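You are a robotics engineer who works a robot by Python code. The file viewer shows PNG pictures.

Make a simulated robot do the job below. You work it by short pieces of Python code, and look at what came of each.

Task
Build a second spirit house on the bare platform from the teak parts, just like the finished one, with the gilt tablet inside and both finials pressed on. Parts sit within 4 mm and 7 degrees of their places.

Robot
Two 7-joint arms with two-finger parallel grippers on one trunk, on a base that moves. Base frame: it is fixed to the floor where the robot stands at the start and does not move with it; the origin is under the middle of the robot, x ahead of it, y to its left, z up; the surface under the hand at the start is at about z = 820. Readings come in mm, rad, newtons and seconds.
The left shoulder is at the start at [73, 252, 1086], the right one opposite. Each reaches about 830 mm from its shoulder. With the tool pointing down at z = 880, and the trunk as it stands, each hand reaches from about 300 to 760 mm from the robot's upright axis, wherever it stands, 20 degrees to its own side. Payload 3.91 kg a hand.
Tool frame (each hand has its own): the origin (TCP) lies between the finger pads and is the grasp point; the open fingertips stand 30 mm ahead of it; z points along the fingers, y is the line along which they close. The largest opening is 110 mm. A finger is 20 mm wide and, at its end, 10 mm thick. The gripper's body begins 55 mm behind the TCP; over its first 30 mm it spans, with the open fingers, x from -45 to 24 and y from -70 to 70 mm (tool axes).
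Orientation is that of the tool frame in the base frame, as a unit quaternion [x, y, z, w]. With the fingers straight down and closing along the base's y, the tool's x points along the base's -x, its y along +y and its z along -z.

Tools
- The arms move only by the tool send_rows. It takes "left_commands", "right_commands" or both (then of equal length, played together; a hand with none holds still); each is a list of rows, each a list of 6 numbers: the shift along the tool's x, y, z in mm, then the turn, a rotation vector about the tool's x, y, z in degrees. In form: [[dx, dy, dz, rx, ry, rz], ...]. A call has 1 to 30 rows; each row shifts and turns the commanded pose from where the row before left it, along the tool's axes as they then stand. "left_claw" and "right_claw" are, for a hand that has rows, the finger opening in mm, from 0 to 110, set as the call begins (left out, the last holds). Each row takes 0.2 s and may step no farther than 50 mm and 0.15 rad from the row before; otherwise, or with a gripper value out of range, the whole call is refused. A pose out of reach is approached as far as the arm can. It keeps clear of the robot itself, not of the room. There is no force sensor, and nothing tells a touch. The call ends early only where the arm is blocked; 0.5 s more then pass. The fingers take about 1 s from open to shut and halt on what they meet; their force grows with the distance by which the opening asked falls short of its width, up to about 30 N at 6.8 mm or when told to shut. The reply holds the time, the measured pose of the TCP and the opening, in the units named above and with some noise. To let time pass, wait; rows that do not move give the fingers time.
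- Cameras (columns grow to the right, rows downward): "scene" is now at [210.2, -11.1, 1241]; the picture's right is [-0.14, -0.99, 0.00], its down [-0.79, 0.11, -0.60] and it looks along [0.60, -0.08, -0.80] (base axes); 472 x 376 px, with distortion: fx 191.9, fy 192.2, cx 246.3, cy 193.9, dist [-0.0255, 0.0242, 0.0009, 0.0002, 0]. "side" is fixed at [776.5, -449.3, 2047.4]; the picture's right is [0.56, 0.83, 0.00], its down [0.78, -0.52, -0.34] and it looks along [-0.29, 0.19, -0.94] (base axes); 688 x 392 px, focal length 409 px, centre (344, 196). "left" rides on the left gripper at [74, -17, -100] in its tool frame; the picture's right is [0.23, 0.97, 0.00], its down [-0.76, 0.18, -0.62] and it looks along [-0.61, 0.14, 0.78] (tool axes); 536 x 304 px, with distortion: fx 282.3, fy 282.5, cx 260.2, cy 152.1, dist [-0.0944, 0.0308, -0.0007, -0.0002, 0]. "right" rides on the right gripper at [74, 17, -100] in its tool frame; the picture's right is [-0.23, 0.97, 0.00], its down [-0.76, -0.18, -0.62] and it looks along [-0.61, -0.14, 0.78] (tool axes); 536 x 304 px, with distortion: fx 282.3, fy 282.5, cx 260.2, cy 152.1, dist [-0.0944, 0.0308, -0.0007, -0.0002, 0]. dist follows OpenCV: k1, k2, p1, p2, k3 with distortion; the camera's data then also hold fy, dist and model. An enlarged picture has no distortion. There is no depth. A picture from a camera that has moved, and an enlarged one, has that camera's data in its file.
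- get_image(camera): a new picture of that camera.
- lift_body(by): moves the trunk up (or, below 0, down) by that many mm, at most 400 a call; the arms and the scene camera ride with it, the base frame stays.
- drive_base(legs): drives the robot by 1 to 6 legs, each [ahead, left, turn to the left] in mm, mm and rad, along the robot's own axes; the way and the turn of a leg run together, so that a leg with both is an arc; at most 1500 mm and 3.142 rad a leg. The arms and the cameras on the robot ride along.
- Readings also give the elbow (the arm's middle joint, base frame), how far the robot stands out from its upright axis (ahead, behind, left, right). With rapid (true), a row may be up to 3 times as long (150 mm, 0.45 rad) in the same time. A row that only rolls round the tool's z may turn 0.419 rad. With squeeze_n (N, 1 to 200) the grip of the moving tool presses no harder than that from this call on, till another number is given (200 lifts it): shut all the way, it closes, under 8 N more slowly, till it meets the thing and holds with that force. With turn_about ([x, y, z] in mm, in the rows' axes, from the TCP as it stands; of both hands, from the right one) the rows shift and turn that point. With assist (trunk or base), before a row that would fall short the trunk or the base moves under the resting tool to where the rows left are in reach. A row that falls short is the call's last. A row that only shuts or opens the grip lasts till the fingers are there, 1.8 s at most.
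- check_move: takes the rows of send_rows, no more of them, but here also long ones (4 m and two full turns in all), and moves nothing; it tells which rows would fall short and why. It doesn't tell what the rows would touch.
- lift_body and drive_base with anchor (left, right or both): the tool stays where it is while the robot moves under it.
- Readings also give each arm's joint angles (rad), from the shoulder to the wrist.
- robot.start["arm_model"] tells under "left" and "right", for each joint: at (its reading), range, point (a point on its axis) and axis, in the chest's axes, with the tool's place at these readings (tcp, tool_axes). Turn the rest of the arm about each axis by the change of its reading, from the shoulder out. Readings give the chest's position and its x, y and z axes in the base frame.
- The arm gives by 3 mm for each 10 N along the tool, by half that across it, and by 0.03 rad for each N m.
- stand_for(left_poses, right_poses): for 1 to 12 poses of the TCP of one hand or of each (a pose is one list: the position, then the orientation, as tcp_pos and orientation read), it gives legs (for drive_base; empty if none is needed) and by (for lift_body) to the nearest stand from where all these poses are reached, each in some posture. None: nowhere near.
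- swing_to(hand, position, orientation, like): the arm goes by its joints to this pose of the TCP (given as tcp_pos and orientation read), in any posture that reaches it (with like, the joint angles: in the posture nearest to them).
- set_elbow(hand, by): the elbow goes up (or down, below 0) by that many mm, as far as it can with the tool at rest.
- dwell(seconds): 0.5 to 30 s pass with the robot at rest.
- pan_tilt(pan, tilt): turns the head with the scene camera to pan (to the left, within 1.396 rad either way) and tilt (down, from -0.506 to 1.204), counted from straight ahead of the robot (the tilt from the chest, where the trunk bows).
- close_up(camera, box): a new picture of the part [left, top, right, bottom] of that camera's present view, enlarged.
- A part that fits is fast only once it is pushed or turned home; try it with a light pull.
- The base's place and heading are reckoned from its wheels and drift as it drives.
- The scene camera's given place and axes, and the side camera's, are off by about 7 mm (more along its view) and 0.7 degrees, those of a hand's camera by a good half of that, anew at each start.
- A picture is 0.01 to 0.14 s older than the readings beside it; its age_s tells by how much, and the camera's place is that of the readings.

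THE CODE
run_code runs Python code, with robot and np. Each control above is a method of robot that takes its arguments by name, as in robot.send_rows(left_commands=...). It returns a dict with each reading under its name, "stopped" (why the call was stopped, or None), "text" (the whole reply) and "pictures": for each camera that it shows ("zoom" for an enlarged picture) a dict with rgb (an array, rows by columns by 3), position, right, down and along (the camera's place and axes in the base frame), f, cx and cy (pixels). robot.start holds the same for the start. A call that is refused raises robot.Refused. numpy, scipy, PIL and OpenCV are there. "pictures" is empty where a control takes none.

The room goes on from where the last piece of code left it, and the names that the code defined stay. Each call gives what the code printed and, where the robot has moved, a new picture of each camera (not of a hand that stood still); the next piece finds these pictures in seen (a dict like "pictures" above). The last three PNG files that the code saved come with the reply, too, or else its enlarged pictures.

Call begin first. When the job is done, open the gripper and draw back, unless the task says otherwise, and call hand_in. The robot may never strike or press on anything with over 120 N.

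Request:
begin()

```text
The code runs in /workdir/runs/start0.
time_s: 0.0
left_tcp_pos: [555.5, 222.5, 1194.5]
left_orientation: [0.0, 1.0, 0.0, 0.0]
left_opening: 110.0
left_joint angles: [2.646, 0.508, -1.545, 1.169, -1.225, 2.011, -2.396]
left_elbow: [334.7, 386.6, 1240.8]
right_tcp_pos: [401.4, -160.2, 1165.8]
right_orientation: [0.0, 1.0, -0.001, 0.0]
right_opening: 110.0
right_joint angles: [2.52, 0.627, -1.22, 1.85, -1.037, 2.011, -1.737]
right_elbow: [330.5, -424.3, 1208.6]
trunk travel left (down, up): [-350.0, 164.0]
robot x, y, heading: [-3.9, -0.1, -0.001]
stands out: [608.0, 306.0, 456.0, 497.0]
chest position: [56.3, 0.6, 1095.6]
chest axes: [[0.8595, 0.0, -0.5112], [0.0, 1.0, 0.0], [0.5112, 0.0, 0.8595]]
head pan, tilt: [-0.14, 0.923]
at 0 s; pictures: scene, right, left, side
```

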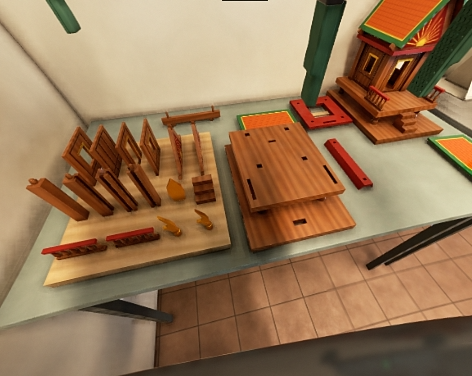

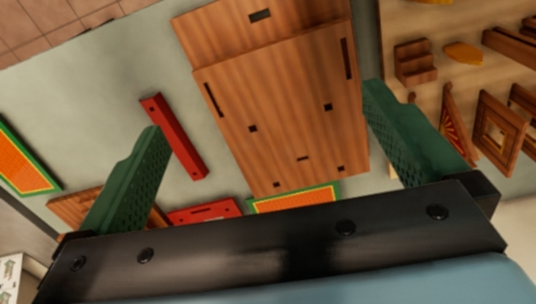

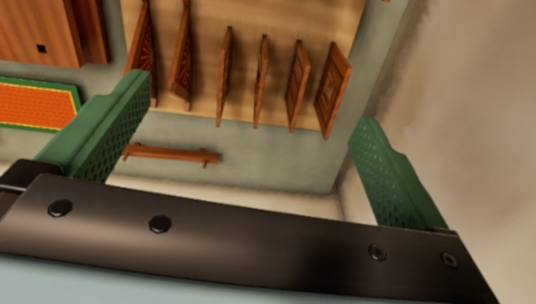

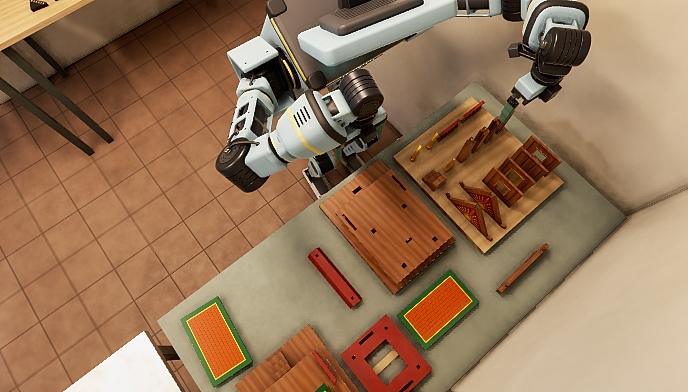

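```python
import time, cv2
from PIL import Image
print(robot.start.keys())
print(robot.start['arm_model'])
for k,v in robot.start['pictures'].items():
    print(k, {a:b for a,b in v.items() if a!='rgb'})
r=robot.close_up(camera='scene', box=[20,90,240,290])
print(r['text'])
Image.fromarray(r['pictures']['zoom']['rgb']).save('a.png')
r=robot.close_up(camera='scene', box=[300,0,472,160])
Image.fromarray(r['pictures']['zoom']['rgb']).save('b.png')
r=robot.close_up(camera='side', box=[380,80,580,270])
Image.fromarray(r['pictures']['zoom']['rgb']).save('c.png')
print({a:b for a,b in r['pictures']['zoom'].items() if a!='rgb'}, r['pictures']['zoom']['rgb'].shape)
```

```text
dict_keys(['stopped', 'text', 'time_s', 'left_tcp_pos', 'left_orientation', 'left_opening', 'left_joint angles', 'left_elbow', 'right_tcp_pos', 'right_orientation', 'right_opening', 'right_joint angles', 'right_elbow', 'trunk travel left (down, up)', 'robot x, y, heading', 'stands out', 'chest position', 'chest axes', 'head pan, tilt', 'pictures', 'arm_model'])
{'left': {'at': [2.64627, 0.50789, -1.54444, 1.16902, -1.2254, 2.00992, -2.39616], 'range': [[-1.15192, 2.96706], [-0.40143, 2.56563], [-2.56563, 2.56563], [0.03491, 2.51327], [-2.86234, 2.86234], [-2.00713, 2.00713], [-3.00197, 3.00197]], 'point': [[20.0, 182.0, 0.0], [20.0, 252.0, 0.0], [61.5, 300.5, 76.8], [164.4, 387.6, 269.1], [208.2, 351.0, 354.5], [282.1, 222.7, 502.0], [310.3, 222.7, 454.7]], 'axis': [[0.0, -1.0, 0.0], [-0.8799, 0.0, 0.4753], [-0.4153, -0.4863, -0.7688], [0.8856, -0.023, -0.4638], [-0.3538, 0.6138, -0.7058], [0.583, 0.7347, 0.3467], [-0.5116, 0.0005, 0.8592]], 'slides': [False, False, False, False, False, False, False], 'tcp': [379.3, 222.7, 338.7], 'tool_axes': [[-0.8592, 0.0, -0.5116], [0.0002, 1.0, -0.0004], [0.5116, -0.0005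, -0.8592]]}, 'right': {'at': [2.52095, 0.6271, -1.22086, 1.8497, -1.03742, 2.00992, -1.7359], 'range': [[-1.15192, 2.96706], [-0.40143, 2.56563], [-2.56563, 2.56563], [0.03491, 2.51327], [-2.86234, 2.86234], [-2.00713, 2.00713], [-3.00197, 3.00197]], 'point': [[20.0, -182.0, 0.0], [20.0, -252.0, 0.0], [67.0, -310.6, 65.8], [178.0, -424.5, 238.6], [183.1, -347.4, 306.4], [164.4, -160.9, 398.6], [192.5, -160.9, 351.4]], 'axis': [[0.0, -1.0, 0.0], [0.8135, 0.0, -0.5816], [0.4709, -0.5868, 0.6587], [-0.8812, -0.2776, 0.3827], [-0.0895, 0.8928, 0.4415], [-0.8478, 0.1644, -0.5043], [0.5112, 0.0001, -0.8594]], 'slides': [False, False, False, False, False, False, False], 'tcp': [261.5, -160.8, 235.3], 'tool_axes': [[-0.8594, 0.0, -0.5112], [0.0, 1.0, 0.0001], [0.5112, 0.0001, -0.8594]]}}
scene {'position': array([ 210.2,  -11.1, 1241. ]), 'right': array([-0.1398, -0.9902,  0.    ]), 'down': array([-0.79  ,  0.1115, -0.6029]), 'along': array([ 0.597 , -0.0843, -0.7978]), 'f': 191.9, 'cx': 246.3, 'cy': 193.9, 'fy': 192.2, 'dist': array([-0.0255,  0.0242,  0.0009,  0.0002,  0.    ]), 'model': 'radial', 'age_s': 0.035}
right {'position': array([ 328.5, -143.5, 1264. ]), 'right': array([ 2.260e-01,  9.741e-01, -2.000e-04]), 'down': array([ 0.7617, -0.1766,  0.6235]), 'along': array([ 0.6073, -0.1411, -0.7819]), 'f': 282.3, 'cx': 260.2, 'cy': 152.1, 'fy': 282.5, 'dist': array([-0.0944,  0.0308, -0.0007, -0.0002,  0.    ]), 'model': 'radial', 'age_s': 0.041}
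left {'position': array([ 481.8,  205.8, 1294. ]), 'right': array([-2.271e-01,  9.738e-01, -7.000e-04]), 'down': array([0.7609, 0.1779, 0.6241]), 'along': array([ 0.6079,  0.1412, -0.7814]), 'f': 282.3, 'cx': 260.2, 'cy': 152.1, 'fy': 282.5, 'dist': array([-0.0944,  0.0308, -0.0007, -0.0002,  0.    ]), 'model': 'radial', 'age_s': 0.042}
side {'position': array([ 776.5, -449.3, 2047.4]), 'right': array([0.5576, 0.8301, 0.    ]), 'down': array([ 0.7795, -0.5236, -0.344 ]), 'along': array([-0.2855,  0.1918, -0.939 ]), 'f': 408.9, 'cx': 344.0, 'cy': 196.0, 'age_s': 0.022}
1.87 times; it has an f, cx and cy of its own
{'position': array([ 776.5, -449.3, 2047.4]), 'right': array([0.5576, 0.8301, 0.    ]), 'down': array([ 0.7795, -0.5236, -0.344 ]), 'along': array([-0.2855,  0.1918, -0.939 ]), 'f': 843.7, 'cx': 63.4, 'cy': 239.3, 'age_s': 0.022} (392, 688, 3)
at 0 s; pictures: a.png, b.png, c.png
```

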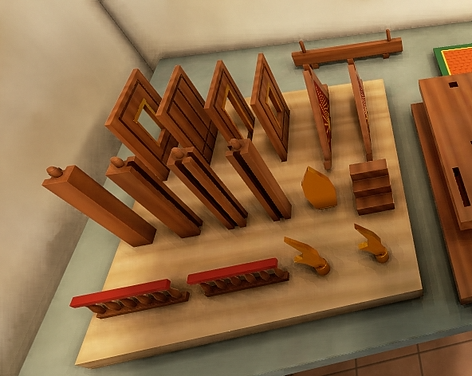

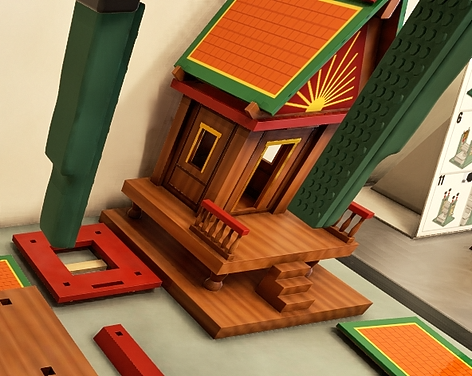

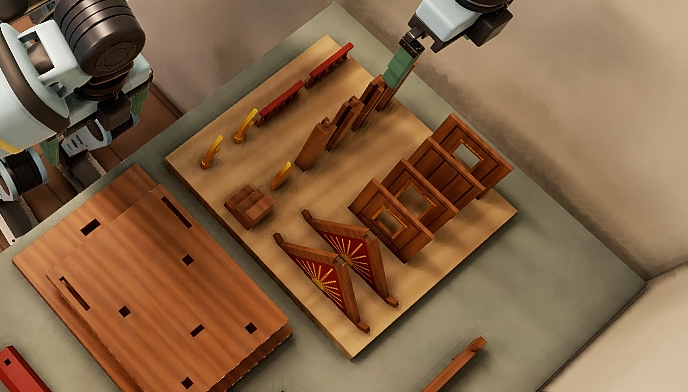

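```python
r=robot.pan_tilt(pan=-1.1, tilt=0.55)
print(r['text'])
```

```text
time_s: 1.6
left_tcp_pos: [555.5, 222.5, 1194.5]
left_orientation: [0.0, 1.0, 0.0, 0.0]
left_opening: 110.0
left_joint angles: [2.646, 0.508, -1.545, 1.169, -1.225, 2.011, -2.396]
left_elbow: [334.7, 386.6, 1240.8]
right_tcp_pos: [401.4, -160.3, 1165.8]
right_orientation: [0.0, 1.0, -0.001, 0.0]
right_opening: 110.0
right_joint angles: [2.52, 0.627, -1.22, 1.85, -1.037, 2.011, -1.737]
right_elbow: [330.5, -424.3, 1208.6]
trunk travel left (down, up): [-350.0, 164.0]
robot x, y, heading: [-3.9, -0.1, -0.001]
stands out: [608.0, 306.0, 456.0, 497.0]
chest position: [56.3, 0.6, 1095.6]
chest axes: [[0.8595, 0.0, -0.5112], [0.0, 1.0, 0.0], [0.5112, 0.0, 0.8595]]
head pan, tilt: [-1.1, 0.55]
at 2 s; pictures: scene, side
```

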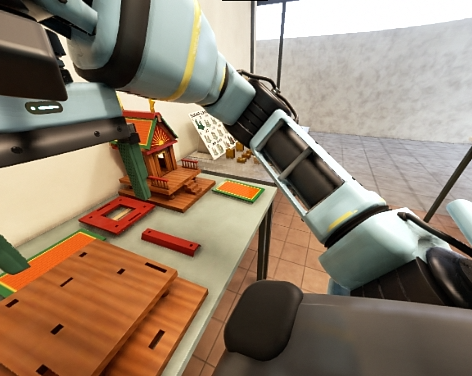

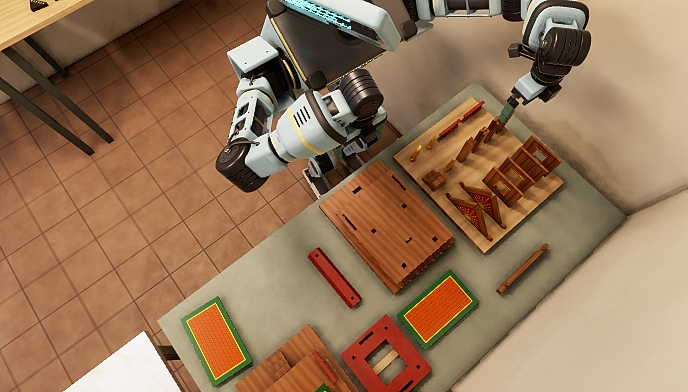

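```python
def zoom(cam, box, fn=None):
    r=robot.close_up(camera=cam, box=[float(b) for b in box])
    p=r['pictures']['zoom']
    if fn: Image.fromarray(p['rgb']).save(fn)
    return p
zoom('scene',[180,100,260,170],'a.png')
zoom('scene',[100,90,230,215],'b.png')
zoom('side',[230,200,490,392],'c.png')
```

```text
at 2 s; pictures: a.png, b.png, c.png
```

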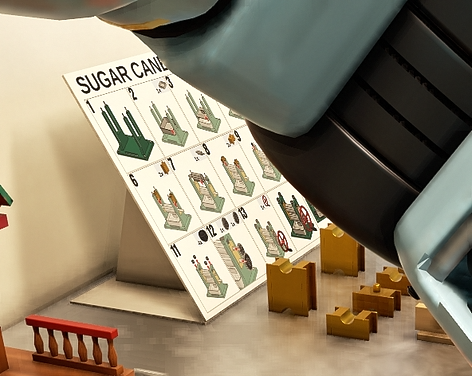

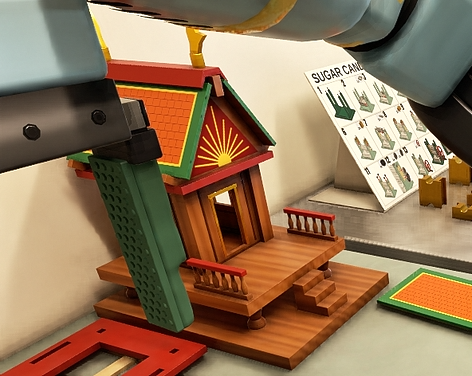

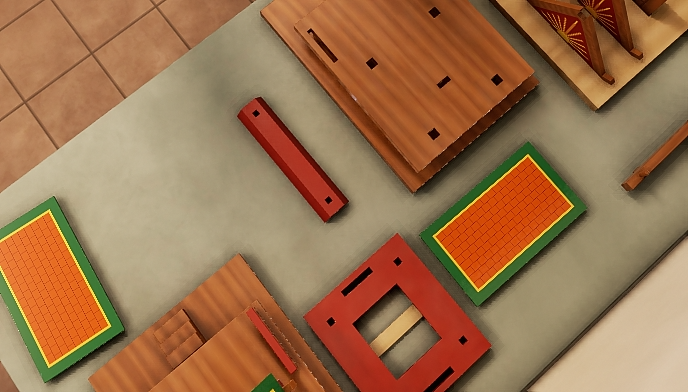

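```python
lib = r'''
import numpy as np, cv2, time, pickle
from PIL import Image, ImageDraw
from scipy.spatial.transform import Rotation as Rot, Slerp
from scipy.optimize import least_squares
np.set_printoptions(precision=2, suppress=True, linewidth=160)
def camR(p):
    M=np.array([p['right'],p['down'],p['along']],float).T
    U,_,Vt=np.linalg.svd(M); return U@Vt
def camK(p):
    return np.array([[p['f'],0,p['cx']],[0,p.get('fy',p['f']),p['cy']],[0,0,1.]])
def camD(p):
    d=p.get('dist',None)
    return np.zeros(5) if d is None else np.array(d,float)
def ray(p,uv):
    uv=np.array(uv,float).reshape(-1,1,2)
    n=cv2.undistortPointsIter(uv,camK(p),camD(p),None,None,(3,50,1e-9)).reshape(-1,2)
    d=np.c_[n,np.ones(len(n))]@camR(p).T
    return d/np.linalg.norm(d,axis=1,keepdims=True)
def onz(p,uv,z):
    d=ray(p,uv); o=np.array(p['position'],float)
    t=(z-o[2])/d[:,2]
    r=o+d*t[:,None]
    return r[0] if np.array(uv).ndim==1 else r
def onplane(p,uv,P0,n):
    d=ray(p,uv); o=np.array(p['position'],float); n=np.array(n,float)
    t=((np.array(P0,float)-o)@n)/(d@n)
    r=o+d*t[:,None]
    return r[0] if np.array(uv).ndim==1 else r
def proj(p,X):
    X=np.array(X,float); one=X.ndim==1
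    Xc=(X.reshape(-1,3)-np.array(p['position'],float))@camR(p)
    uv,_=cv2.projectPoints(Xc,np.zeros(3),np.zeros(3),camK(p),camD(p))
    uv=uv.reshape(-1,2)
    return uv[0] if one else uv
def tri(obs):
    A=np.zeros((3,3)); b=np.zeros(3)
    for p,uv in obs:
        d=ray(p,uv)[0]; M=np.eye(3)-np.outer(d,d); A+=M; b+=M@np.array(p['position'],float)
    X=np.linalg.solve(A,b)
    res=[np.linalg.norm(np.cross(X-np.array(p['position']),ray(p,uv)[0])) for p,uv in obs]
    return X,np.array(res)
'''
open('lib1.py','w').write(lib); exec(lib)
S0=robot.start['pictures']
sc,sd=S0['scene'],S0['side']
for name,a,b in [('tray near-right top',(230,244),(393,156)),('tray near left',(45,281),(471,97)),('plat base near-left',(251,248),(378,160)),('plat base near-right',(356,222),(319,205)),('cap near',(364,184),(311,251))]:
    print(name,tri([(sc,a),(sd,b)]))
for name,uv in [('table corner',(159,320)),('table corner2',(474,82)),('table corner3',(627,216)),('roof1',(438,309)),('roof2',(216,341)),('frame',(386,360)),('beam',(523,268)),('house base corner',(309,324))]:
    print(name,onz(sd,uv,820))
```

```text
tray near-right top (array([381.54,   4.37, 838.94]), array([3.63, 3.63]))
tray near left (array([353.98, 359.45, 845.17]), array([0.91, 0.91]))
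plat base near-left (array([365.87, -41.95, 837.15]), array([1.58, 1.58]))
plat base near-right (array([ 390.19, -288.5 ,  850.01]), array([4.75, 4.75]))
cap near (array([ 500.25, -381.6 ,  837.15]), array([1.31, 1.31]))
table corner [ 421.89 -852.29  820.  ]
table corner2 [302.55 426.66 820.  ]
table corner3 [954.39 501.89 820.  ]
roof1 [ 845.43 -166.87  820.  ]
roof2 [ 564.02 -742.82  820.  ]
frame [ 872.67 -372.86  820.  ]
beam [894.17 119.24 820.  ]
house base corner [ 671.84 -499.9   820.  ]
at 2 s; pictures: none, as the robot has not moved
```

```python
lib2 = r'''
R0=np.diag([-1.,1,-1])
def Rz(a): return Rot.from_euler('z',a,degrees=True).as_matrix()
def Ry(a): return Rot.from_euler('y',a,degrees=True).as_matrix()
def Rx(a): return Rot.from_euler('x',a,degrees=True).as_matrix()
def down(yaw=0,pitch=0,roll=0):
    # pitch>0: fingers lean towards tool -x (forward at yaw 0)
    return Rz(yaw)@Ry(-pitch)@Rx(roll)@R0
ST={}
def upd(r):
    for k,v in r.items():
        if k not in('pictures','text'): ST[k]=v
    return r
def pose(h):
    return np.array(ST[h+'_tcp_pos'],float), Rot.from_quat(ST[h+'_orientation']).as_matrix()
def rows_between(p0,Ra,p1,Rb,step=30,astep=7.5):
    rv=Rot.from_matrix(Ra.T@Rb).as_rotvec(); ang=np.degrees(np.linalg.norm(rv))
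    n=max(1,int(np.ceil(np.linalg.norm(p1-p0)/step)),int(np.ceil(ang/astep)))
    rows=[]
    for i in range(n):
        Rc=Ra@Rot.from_rotvec(rv*i/n).as_matrix()
        rows.append([float(x) for x in np.r_[Rc.T@((p1-p0)/n),np.degrees(rv/n)]])
    return rows
AM=robot.start['arm_model']
def chest():
    return np.array(ST['chest position'],float), np.array(ST['chest axes'],float).T
def fk(h,q,ch=None):
    m=AM[h]; c,C=ch if ch is not None else chest()
    R=np.eye(3); t=np.zeros(3); pts=[]; axs=[]
    for i in range(7):
        a=np.array(m['axis'][i]); a=a/np.linalg.norm(a); p=np.array(m['point'][i])
        pts.append(c+C@(R@p+t)); axs.append(C@R@a)
        Ri=Rot.from_rotvec(a*(q[i]-m['at'][i])).as_matrix()
        t=t+R@(p-Ri@p); R=R@Ri
    return c+C@(R@np.array(m['tcp'])+t), C@R@np.array(m['tool_axes']).T, np.array(pts), np.array(axs)
def ik(h,p,R,q0=None,ch=None,w=0.02,margin=0.03):
    m=AM[h]; lo,hi=np.array(m['range']).T
    if q0 is None: q0=np.array(ST[h+'_joint angles'])
    q0=np.clip(q0,lo+margin+1e-4,hi-margin-1e-4)
    def f(q):
        a,B,_,_=fk(h,q,ch)
        return np.r_[(a-p)/100,Rot.from_matrix(B@R.T).as_rotvec(),w*(q-q0)]
    s=least_squares(f,q0,bounds=(lo+margin,hi-margin),max_nfev=100)
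    return s.x,np.linalg.norm(s.fun[:3])*100,np.degrees(np.linalg.norm(s.fun[3:6]))
def brief():
    for h in('left','right'):
        p,R=pose(h)
        print(h,p,'z',R[:,2].round(3),'y',R[:,1].round(3),'open',ST[h+'_opening'],'q',np.array(ST[h+'_joint angles']),'elb',ST[h+'_elbow'])
    print('base',ST['robot x, y, heading'],'chest',ST['chest position'],ST['chest axes'][0],'trunk',ST['trunk travel left (down, up)'])
'''
open('lib2.py','w').write(lib2); exec(lib2)
upd(robot.start)
for h in('left','right'):
    print(fk(h,ST[h+'_joint angles'])[:3])
t=time.time(); r=robot.get_image(camera='left'); print(time.time()-t, r.keys(), r['text'])
t=time.time(); r=robot.close_up(camera='left',box=[0,0,268,152]); print(time.time()-t, r.keys(), r['text'], r['pictures']['zoom']['rgb'].shape,{a:b for a,b in r['pictures']['zoom'].items() if a!='rgb'})
r=robot.check_move(left_commands=[[0,0,100,0,0,0]]); print(r)
```

```text
(array([ 555.33,  223.52, 1192.54]), array([[-1., -0., -0.],
       [-0.,  1.,  0.],
       [ 0.,  0., -1.]]), array([[  73.49,  182.6 , 1085.38],
       [  73.49,  252.6 , 1085.38],
       [ 148.43,  301.11, 1130.15],
       [ 335.2 ,  388.23, 1242.76],
       [ 416.55,  351.64, 1293.71],
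       [ 555.56,  223.36, 1382.59],
       [ 555.53,  223.41, 1327.52]]))
(array([ 401.18, -160.31, 1164.03]), array([[-1., -0., -0.],
       [-0.,  1., -0.],
       [ 0., -0., -1.]]), array([[  73.49, -181.4 , 1085.38],
       [  73.49, -251.4 , 1085.38],
       [ 147.56, -309.99, 1117.84],
       [ 331.38, -423.88, 1209.47],
       [ 370.4 , -346.78, 1265.15],
       [ 401.38, -160.3 , 1354.03],
       [ 401.35, -160.33, 1299.09]]))
0.8438141345977783 dict_keys(['stopped', 'text', 'taken', 'pictures']) taken
0.6444168090820312 dict_keys(['stopped', 'text', '1.86 times; it has an f, cx and cy of its own', 'pictures']) 1.86 times; it has an f, cx and cy of its own (306, 536, 3) {'position': array([ 481.8,  205.8, 1294. ]), 'right': array([-0.23,  0.97, -0.  ]), 'down': array([0.76, 0.18, 0.62]), 'along': array([ 0.61,  0.14, -0.78]), 'f': 526.0, 'cx': 521.0, 'cy': 304.9, 'age_s': 0.047}
{'stopped': None, 'text': 'every row is in reach', 'every row is in reach': '', 'pictures': {}}
at 2 s; pictures: scene, side, 011_zoom.png
```

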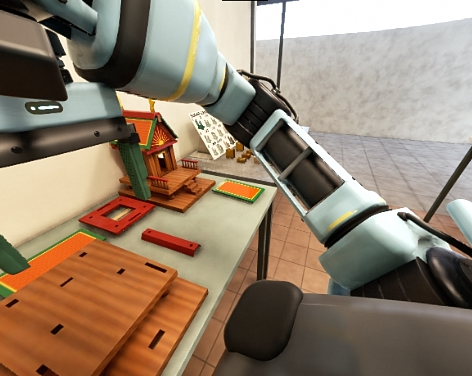

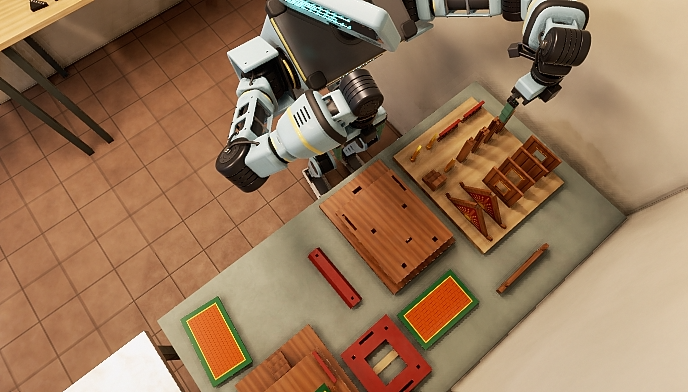

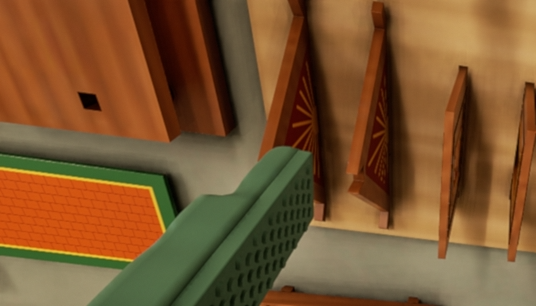

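```python
r=upd(robot.pan_tilt(pan=1.0, tilt=1.0))
pL=r['pictures']['scene']
zoom('side',[340,0,688,260],'a.png')
```

```text
Traceback (most recent call last):
  File "code6", line 3, in <module>
    pL=r['pictures']['scene']
       ~~~~~~~~~~~~~^^^^^^^^^
KeyError: 'scene'
at 4 s; pictures: scene, side
```

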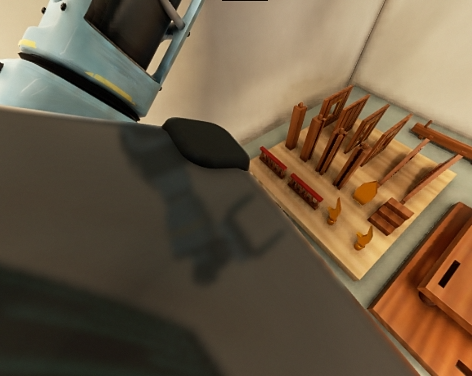

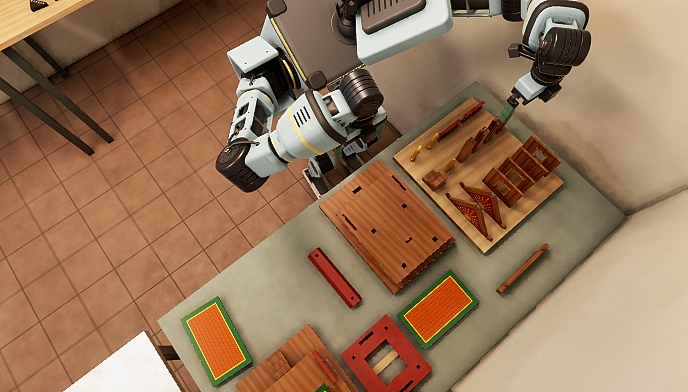

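```python
pL=seen['scene']
za=zoom('side',[330,20,510,200],'a.png')
zb=zoom('side',[540,120,688,300],'b.png')
zc=zoom('scene',[240,0,440,160],'c.png')
```

```text
at 4 s; pictures: a.png, b.png, c.png
```

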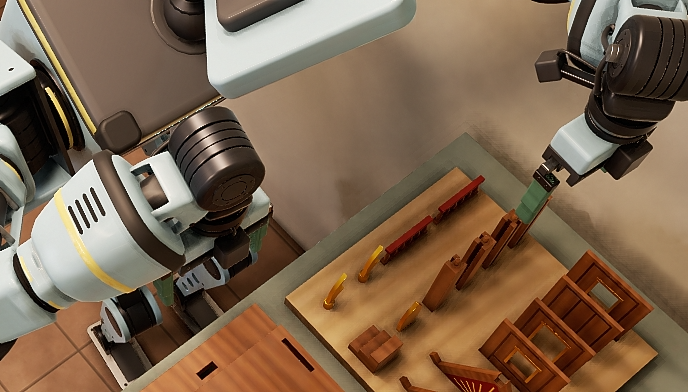

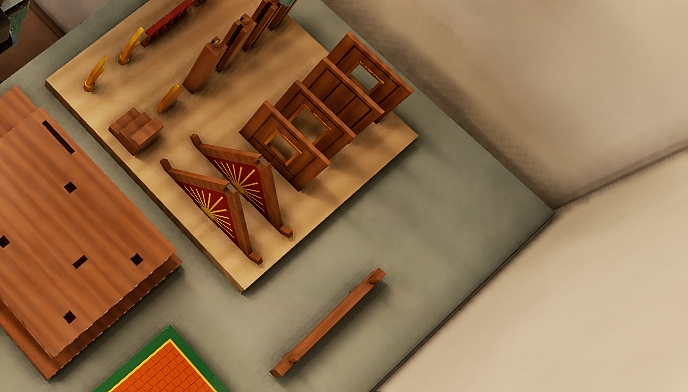

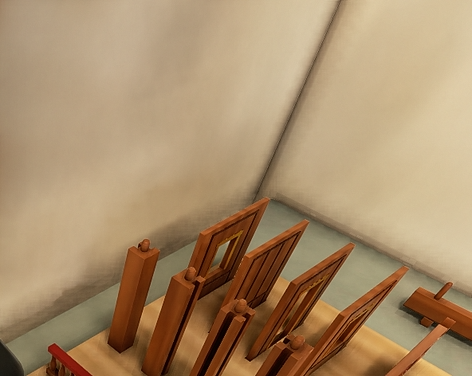

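```python
print(onz(za,[(276,223),(306,250)],0))
# corner line: intersect planes
def linefrom(p1,a,p2,b):
    n1=np.cross(*ray(p1,a)); n2=np.cross(*ray(p2,b))
    A=np.array([n1,n2,[0,0,1]]); out=[]
    for z in (820,1200):
        out.append(np.linalg.solve(A,[n1@p1['position'],n2@p2['position'],z]))
    return np.array(out)
print(linefrom(zb,[(560,208),(686,145)],zc,[(254,196),(339,2)]))
print(tri([(zb,(554,211)),(zc,(271,197))]))
print(onz(za,(466,131),820), onz(zb,(554,211),820), onz(zb,(376,388),820))
print(robot.start['text'])
```

```text
[[-75.   430.56   0.  ]
 [ 32.85 448.11   0.  ]]
[[ 958.5   517.49  820.  ]
 [ 948.    509.12 1200.  ]]
(array([953.43, 485.54, 834.33]), array([1.33, 1.33]))
[300.54 437.62 820.  ] [955.47 498.27 820.  ] [995.59 111.76 820.  ]
time_s: 0.0
left_tcp_pos: [555.5, 222.5, 1194.5]
left_orientation: [0.0, 1.0, 0.0, 0.0]
left_opening: 110.0
left_joint angles: [2.646, 0.508, -1.545, 1.169, -1.225, 2.011, -2.396]
left_elbow: [334.7, 386.6, 1240.8]
right_tcp_pos: [401.4, -160.2, 1165.8]
right_orientation: [0.0, 1.0, -0.001, 0.0]
right_opening: 110.0
right_joint angles: [2.52, 0.627, -1.22, 1.85, -1.037, 2.011, -1.737]
right_elbow: [330.5, -424.3, 1208.6]
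trunk travel left (down, up): [-350.0, 164.0]
robot x, y, heading: [-3.9, -0.1, -0.001]
stands out: [608.0, 306.0, 456.0, 497.0]
chest position: [56.3, 0.6, 1095.6]
chest axes: [[0.8595, 0.0, -0.5112], [0.0, 1.0, 0.0], [0.5112, 0.0, 0.8595]]
head pan, tilt: [-0.14, 0.923]
at 4 s; pictures: none, as the robot has not moved
```

```python
r=upd(robot.drive_base(legs=[[0,-150,0]]))
print(r['stopped'], r['pictures'].keys()); brief()
r=upd(robot.pan_tilt(pan=0.0, tilt=0.8))
def q_of(R): return [float(x) for x in Rot.from_matrix(R).as_quat()]
print(robot.stand_for(right_poses=[[872,-372,835]+q_of(down(0))])['text'])
print(robot.stand_for(right_poses=[[845,-167,835]+q_of(down(0))])['text'])
print(robot.stand_for(left_poses=[[894,119,835]+q_of(down(0))])['text'])
```

```text
None dict_keys([])
left [ 553.7   74.4 1193.8] z [ 0. -0. -1.] y [ 0.  1. -0.] open 110.0 q [ 2.65  0.51 -1.54  1.17 -1.23  2.01 -2.4 ] elb [337.7, 240.3, 1242.8]
right [ 400.7 -308.3 1164.6] z [ 0. -0. -1.] y [ 0.  1. -0.] open 110.0 q [ 2.52  0.63 -1.22  1.85 -1.04  2.01 -1.74] elb [330.4, -570.9, 1210.4]
base [-0.6, -147.2, 0.001] chest [55.5, -148.3, 1096.1] [0.8595, 0.0, -0.5112] trunk [-350.0, 164.0]
legs: [[225.0, 0.0, 0.0], [0.0, 0.0, 0.262]]
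by: 0.0
legs: [[225.0, 75.0, 0.0], [0.0, 0.0, 0.262]]
by: 0.0
legs: [[300.0, 0.0, 0.0], [0.0, 0.0, -0.262]]
by: 100.0
at 8 s; pictures: scene, right, left, side
```

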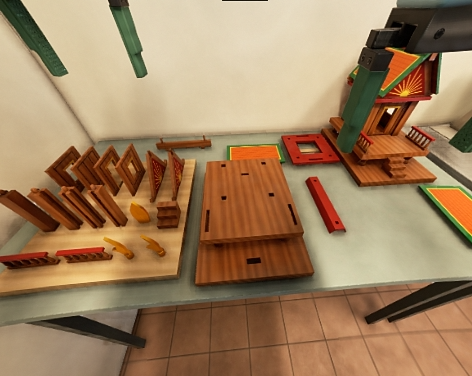

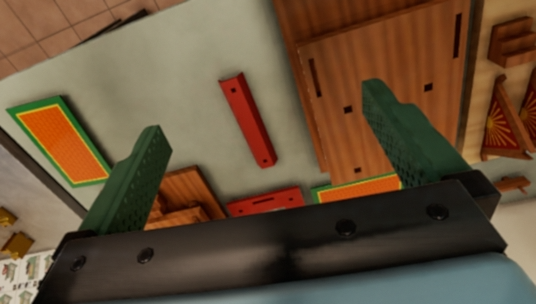

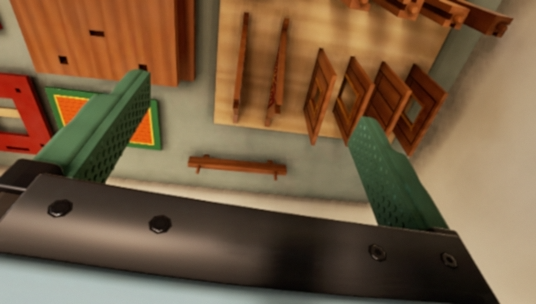

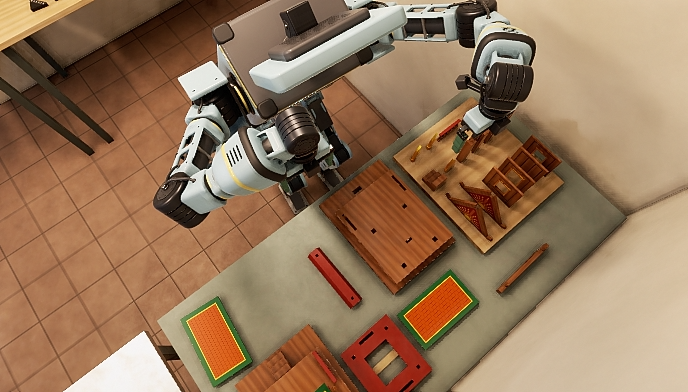

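```python
lib3 = r'''
LOG=[]
def send(h,rows,claw=None,**kw):
    a={h+'_commands':rows}
    if claw is not None: a[h+'_claw']=float(claw)
    a.update(kw)
    r=upd(robot.send_rows(**a))
    LOG.append((h,r['stopped'],ST[h+'_tcp_pos'],ST[h+'_orientation'],ST[h+'_opening']))
    if r['stopped']: print('STOPPED',r['stopped'])
    return r
def err(h,p,R):
    a,B=pose(h)
    return a-np.array(p,float), np.degrees(Rot.from_matrix(B@R.T).as_rotvec())
def chk(h,p,R):
    p0,Ra=pose(h)
    rows=rows_between(p0,Ra,np.array(p,float),R,step=150,astep=25)
    return robot.check_move(**{h+'_commands':rows})['text']
def move(h,p,R=None,step=30,astep=7.5,claw=None,**kw):
    p0,Ra=pose(h); p=np.array(p,float)
    if R is None: R=Ra
    rows=rows_between(p0,Ra,p,R,step,astep)
    for i in range(0,len(rows),30):
        r=send(h,rows[i:i+30],claw if i==0 else None,**kw)
        if r['stopped']: break
    return r
PICS={}
def snap(cam,name=None):
    p=robot.get_image(camera=cam)['pictures'][cam]
    if cam in('left','right'): p['tcp']=pose(cam)
    p['cam']=cam; p['base']=list(ST['robot x, y, heading'])
    if name: PICS[name]=p
    return p
def save(p,fn,s=1):
    im=p['rgb'] if isinstance(p,dict) else p
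    if s!=1: im=cv2.resize(im,None,fx=s,fy=s,interpolation=cv2.INTER_CUBIC)
    Image.fromarray(im).save(fn)
'''
open('lib3.py','w').write(lib3); exec(lib3)
tp=np.array([520,-480,1130.]); tR=down(-15,30)
print(chk('right',tp,tR))
r=move('right',tp,tR)
print(r['text'], r['pictures'].keys()); print(err('right',tp,tR))
```

```text
every row is in reach
time_s: 9.9
left_tcp_pos: [555.1, 75.0, 1194.3]
left_orientation: [0.0, 1.0, 0.0, 0.0]
left_opening: 110.0
left_joint angles: [2.646, 0.508, -1.545, 1.169, -1.225, 2.009, -2.396]
left_elbow: [334.3, 239.8, 1244.0]
right_tcp_pos: [520.7, -482.0, 1131.3]
right_orientation: [0.126, 0.958, -0.033, 0.257]
right_opening: 110.0
right_joint angles: [2.515, 1.038, -1.414, 1.915, -1.677, 1.756, -2.051]
right_elbow: [250.5, -672.1, 1167.8]
right joints allow a turn about the tool's z of: [5.061, -0.873]
trunk travel left (down, up): [-350.0, 164.0]
robot x, y, heading: [-0.6, -147.7, 0.001]
stands out: [608.0, 306.0, 456.0, 595.0]
chest position: [54.6, -147.8, 1097.6]
chest axes: [[0.8597, 0.0002, -0.5108], [-0.0002, 1.0, 0.0001], [0.5108, 0.0001, 0.8597]]
head pan, tilt: [0.002, 0.799] dict_keys([])
(array([ 0.7, -2. ,  1.3]), array([ 0.08, -0.04,  0.04]))
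at 10 s; pictures: scene, right, side
```

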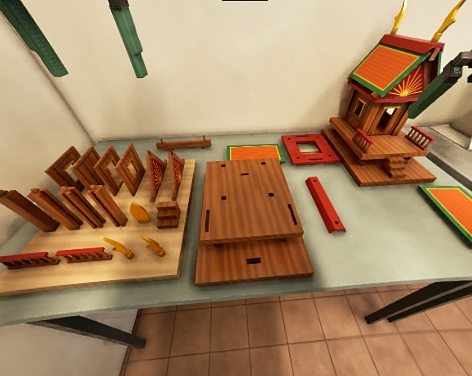

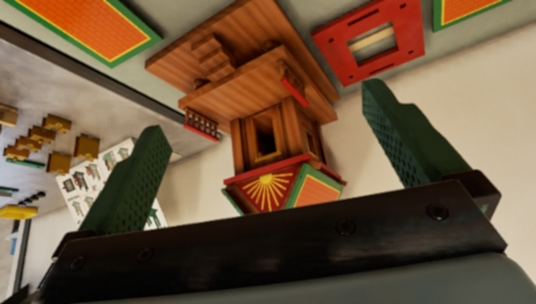

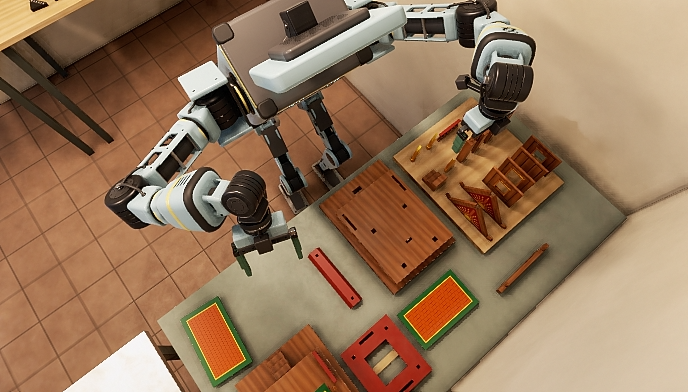

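```python
lib4 = r'''
def hires(cam,box,nx=2,ny=2,name=None):
    """mosaic of enlarged pictures -> one undistorted pinhole picture"""
    l,t,r_,b=box; tiles=[]
    for j in range(ny):
        for i in range(nx):
            bx=[l+(r_-l)*i/nx,t+(b-t)*j/ny,l+(r_-l)*(i+1)/nx,t+(b-t)*(j+1)/ny]
            tiles.append(robot.close_up(camera=cam,box=[float(x) for x in bx])['pictures']['zoom'])
    f=float(np.median([z['f'] for z in tiles]))
    xs=[];ys=[]
    for z in tiles:
        h,w=z['rgb'].shape[:2]
        xs+=[(0-z['cx'])/z['f'],(w-1-z['cx'])/z['f']]; ys+=[(0-z['cy'])/z['f'],(h-1-z['cy'])/z['f']]
    cx=-min(xs)*f; cy=-min(ys)*f; W=int((max(xs)-min(xs))*f)+1; H=int((max(ys)-min(ys))*f)+1
    acc=np.zeros((H,W,3),np.float32); wt=np.zeros((H,W),np.float32)
    for z in tiles:
        s=f/z['f']; M=np.array([[s,0,cx-s*z['cx']],[0,s,cy-s*z['cy']]])
        h,w=z['rgb'].shape[:2]
        yy,xx=np.mgrid[0:h,0:w]; m=(np.minimum(np.minimum(xx,w-1-xx),np.minimum(yy,h-1-yy))+0.01).astype(np.float32)**2
        a=cv2.warpAffine(z['rgb'].astype(np.float32),M,(W,H),flags=cv2.INTER_CUBIC,borderMode=cv2.BORDER_REPLICATE); mm=cv2.warpAffine(m,M,(W,H))
        acc+=a*mm[...,None]; wt+=mm
    p={k:tiles[0][k] for k in('position','right','down','along')}
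    p.update(rgb=np.clip(acc/np.maximum(wt,1e-6)[...,None],0,255).astype(np.uint8),f=f,cx=cx,cy=cy,cam=cam,base=list(ST['robot x, y, heading']))
    if cam in('left','right'): p['tcp']=pose(cam)
    if name: PICS[name]=p
    return p
'''
open('lib4.py','w').write(lib4); exec(lib4)
r=upd(robot.pan_tilt(pan=-0.65, tilt=0.35))
p=snap('scene'); save(p,'a.png')
c=proj(p,[830,-580,1010]); print(c)
p=hires('scene',[c[0]-80,c[1]-85,c[0]+80,c[1]+85],2,3,'house_s1'); save(p,'b.png'); print(p['rgb'].shape,p['f'])
```

```text
[226.77 198.92]
(1044, 944, 3) 1125.5500000000002
at 11 s; pictures: scene, side, a.png, b.png
```

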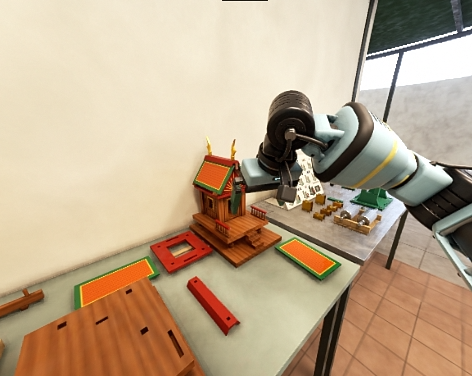

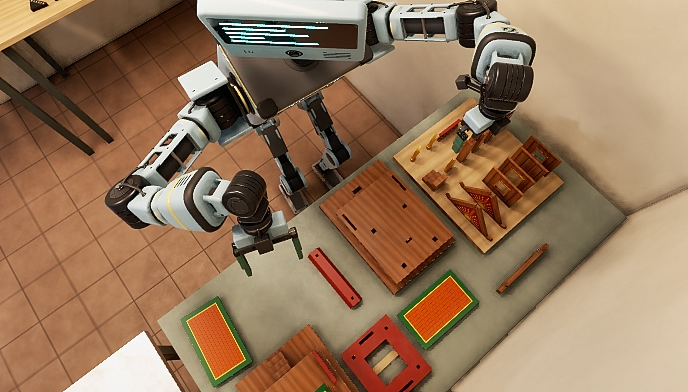

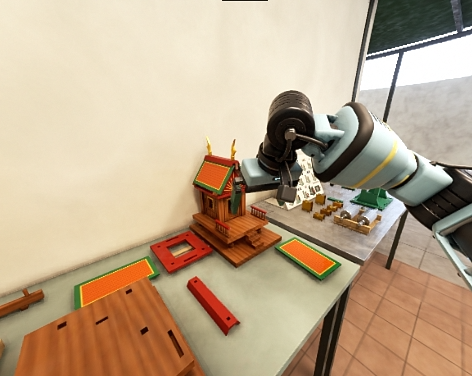

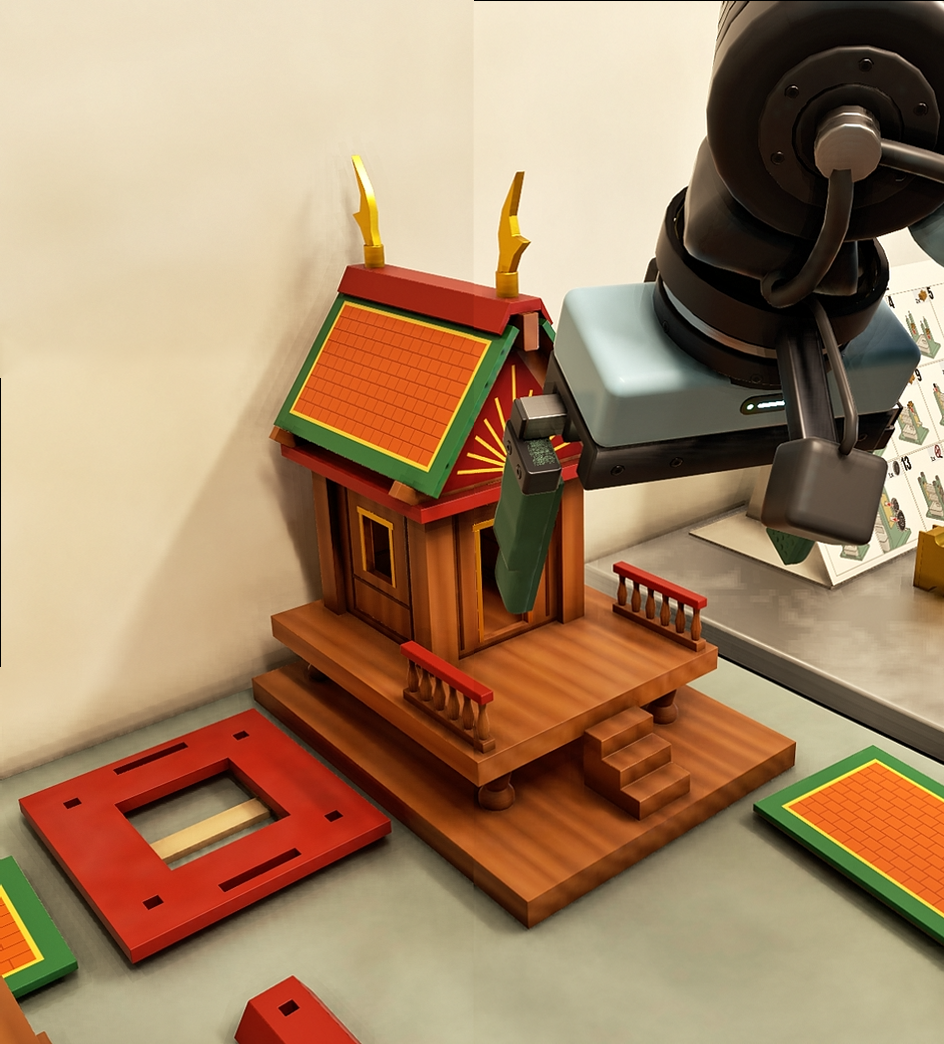

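```python
r=upd(robot.pan_tilt(pan=0.75, tilt=0.7))
p=snap('scene')
c=proj(p,[520,170,880]); print(c)
p=hires('scene',[c[0]-115,c[1]-85,c[0]+115,c[1]+95],3,3,'tray_s1'); save(p,'a.png'); print(p['rgb'].shape,p['f'])
r=upd(robot.pan_tilt(pan=0.0, tilt=0.75))
p=snap('scene')
c=proj(p,[600,-170,860]); print(c)
p=hires('scene',[c[0]-115,c[1]-70,c[0]+115,c[1]+110],3,3,'plat_s1'); save(p,'b.png'); print(p['rgb'].shape,p['f'])
```

```text
[257.   203.46]
(1112, 1414, 3) 1172.3
[253.74 204.68]
(1111, 1414, 3) 1172.3
at 15 s; pictures: scene, side, a.png, b.png
```

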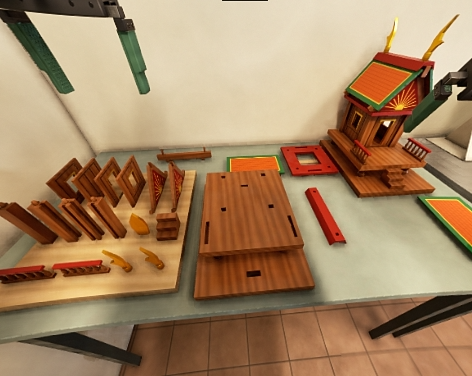

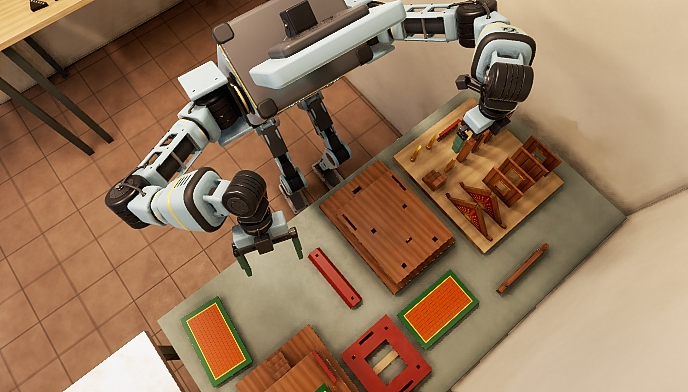

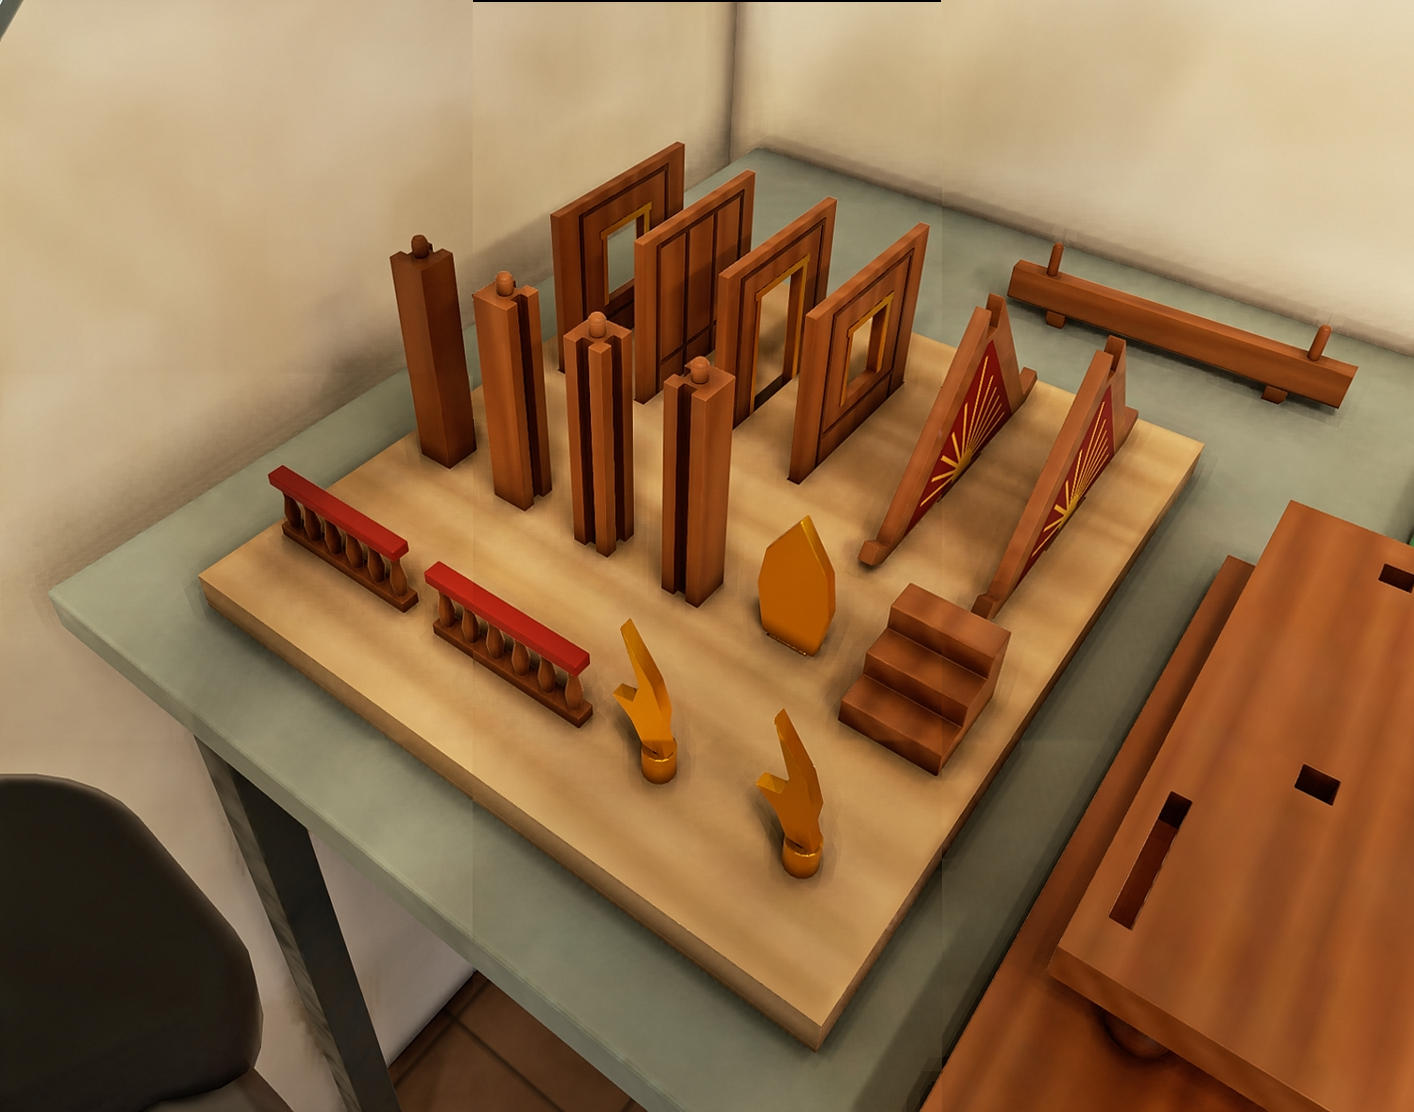

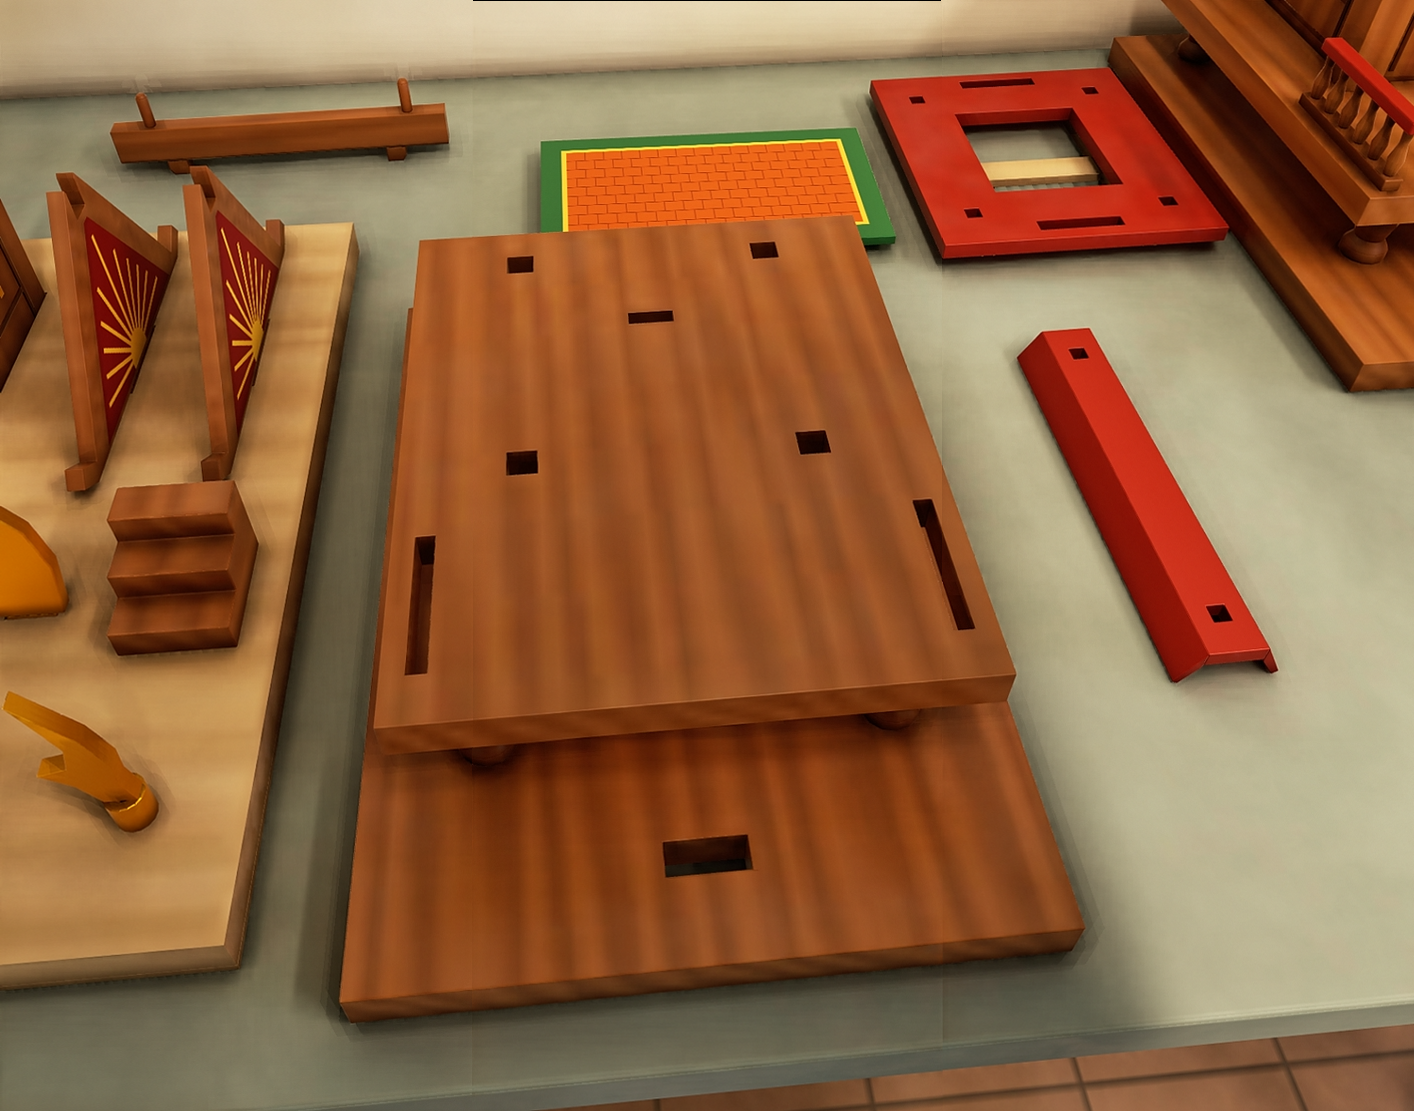

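```python
lib5 = r'''
def nominal_mount(h):
    p=robot.start['pictures'][h]
    a=np.array(robot.start[h+'_tcp_pos']); B=Rot.from_quat(robot.start[h+'_orientation']).as_matrix()
    return B.T@(np.array(p['position'])-a), B.T@camR(p)
MNT={h:nominal_mount(h) for h in('left','right')}
def lookpose(h,T,D,R,uv=(260,80)):
    t,Rc=MNT[h]
    d=np.array([(uv[0]-260.2)/282.3,(uv[1]-152.1)/282.3,1]); d/=np.linalg.norm(d)
    return np.array(T,float)-R@(t+Rc@d*D)
def hs(h,name=None,box=(0,0,536,202),nx=3,ny=2):
    return hires(h,box,nx,ny,name)
'''
open('lib5.py','w').write(lib5); exec(lib5)
print(MNT)
T=[600,-145,885]
for yaw,pit in [(0,0),(-45,0),(-90,0),(-135,-10),(-180,-20),(-225,-10),(-270,0)]:
    R=down(yaw,pit); p=lookpose('right',T,300,R)
    q,e1,e2=ik('right',p,R,np.array([2.3,0.6,-1.2,1.8,-1.0,1.8,-1.7-np.radians(yaw)]))
    print(yaw,pit,p,q,round(e1,1),round(e2,1),fk('right',q)[2][3])
R=down(0,0); p=lookpose('right',T,300,R)
print(chk('right',p,R))
r=move('right',p,R); print(err('right',p,R)); 
for i in range(4):
    upd(robot.dwell(seconds=0.5)); print(err('right',p,R), ST['robot x, y, heading'], snap('right')['position'])
save(hs('right','cr0'),'a.png'); print(PICS['cr0']['rgb'].shape,PICS['cr0']['f'])
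```

```text
{'left': (array([ 73.7, -16.7, -99.5]), array([[ 0.23, -0.76, -0.61],
       [ 0.97,  0.18,  0.14],
       [ 0.  , -0.62,  0.78]])), 'right': (array([ 72.9 ,  16.5 , -98.23]), array([[-0.23, -0.76, -0.61],
       [ 0.97, -0.18, -0.14],
       [-0.  , -0.62,  0.78]]))}
0 0 [ 552.97 -133.95 1060.37] [ 2.38  0.06 -1.47  1.13 -1.37  1.78 -2.03] 0.0 0.0 [ 392.92 -388.31 1179.21]
-45 0 [ 574.56 -103.93 1060.37] [ 2.39 -0.09 -1.5   0.87 -1.38  1.78 -1.36] 0.1 0.1 [ 386.91 -339.38 1180.9 ]
-90 0 [ 611.05  -97.97 1060.37] [ 2.4  -0.28 -1.56  0.43 -1.39  1.79 -0.83] 0.2 0.2 [ 369.81 -277.81 1176.88]
-135 -10 [ 619.03 -141.6  1065.87] [ 2.37  0.05 -1.48  0.95 -1.44  1.63  0.14] 0.0 0.0 [ 393.4  -385.69 1177.14]
-180 -20 [ 584.21 -156.05 1065.88] [ 2.41  0.18 -1.52  1.37 -1.62  1.6   1.19] 0.0 0.0 [ 388.9  -430.17 1188.38]
-225 -10 [ 603.4  -164.03 1065.87] [ 2.42  0.02 -1.57  0.97 -1.49  1.78  1.73] 0.0 0.0 [ 388.66 -374.8  1190.63]
-270 0 [ 588.95 -192.03 1060.37] [ 2.37  0.15 -1.49  1.08 -1.4   1.8   2.53] 0.0 0.0 [ 393.47 -419.05 1175.87]
every row is in reach
(array([-0.57,  4.15, -0.07]), array([0.11, 0.  , 0.23]))
(array([-0.57,  4.15, -0.07]), array([0.23, 0.  , 0.  ])) [-0.6, -147.6, 0.001] [ 479.3 -114.  1160.6]
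(array([-0.57,  3.95,  0.03]), array([0.23, 0.  , 0.  ])) [-0.6, -147.6, 0.001] [ 479.3 -114.1 1160.7]
(array([-0.57,  3.95,  0.13]), array([0.23, 0.  , 0.  ])) [-0.6, -147.6, 0.001] [ 479.4 -114.2 1160.7]
(array([-0.57,  3.95,  0.03]), array([0.23, 0.  , 0.  ])) [-0.6, -147.6, 0.001] [ 479.3 -114.2 1160.6]
(601, 1573, 3) 769.95
at 20 s; pictures: scene, right, side, a.png
```

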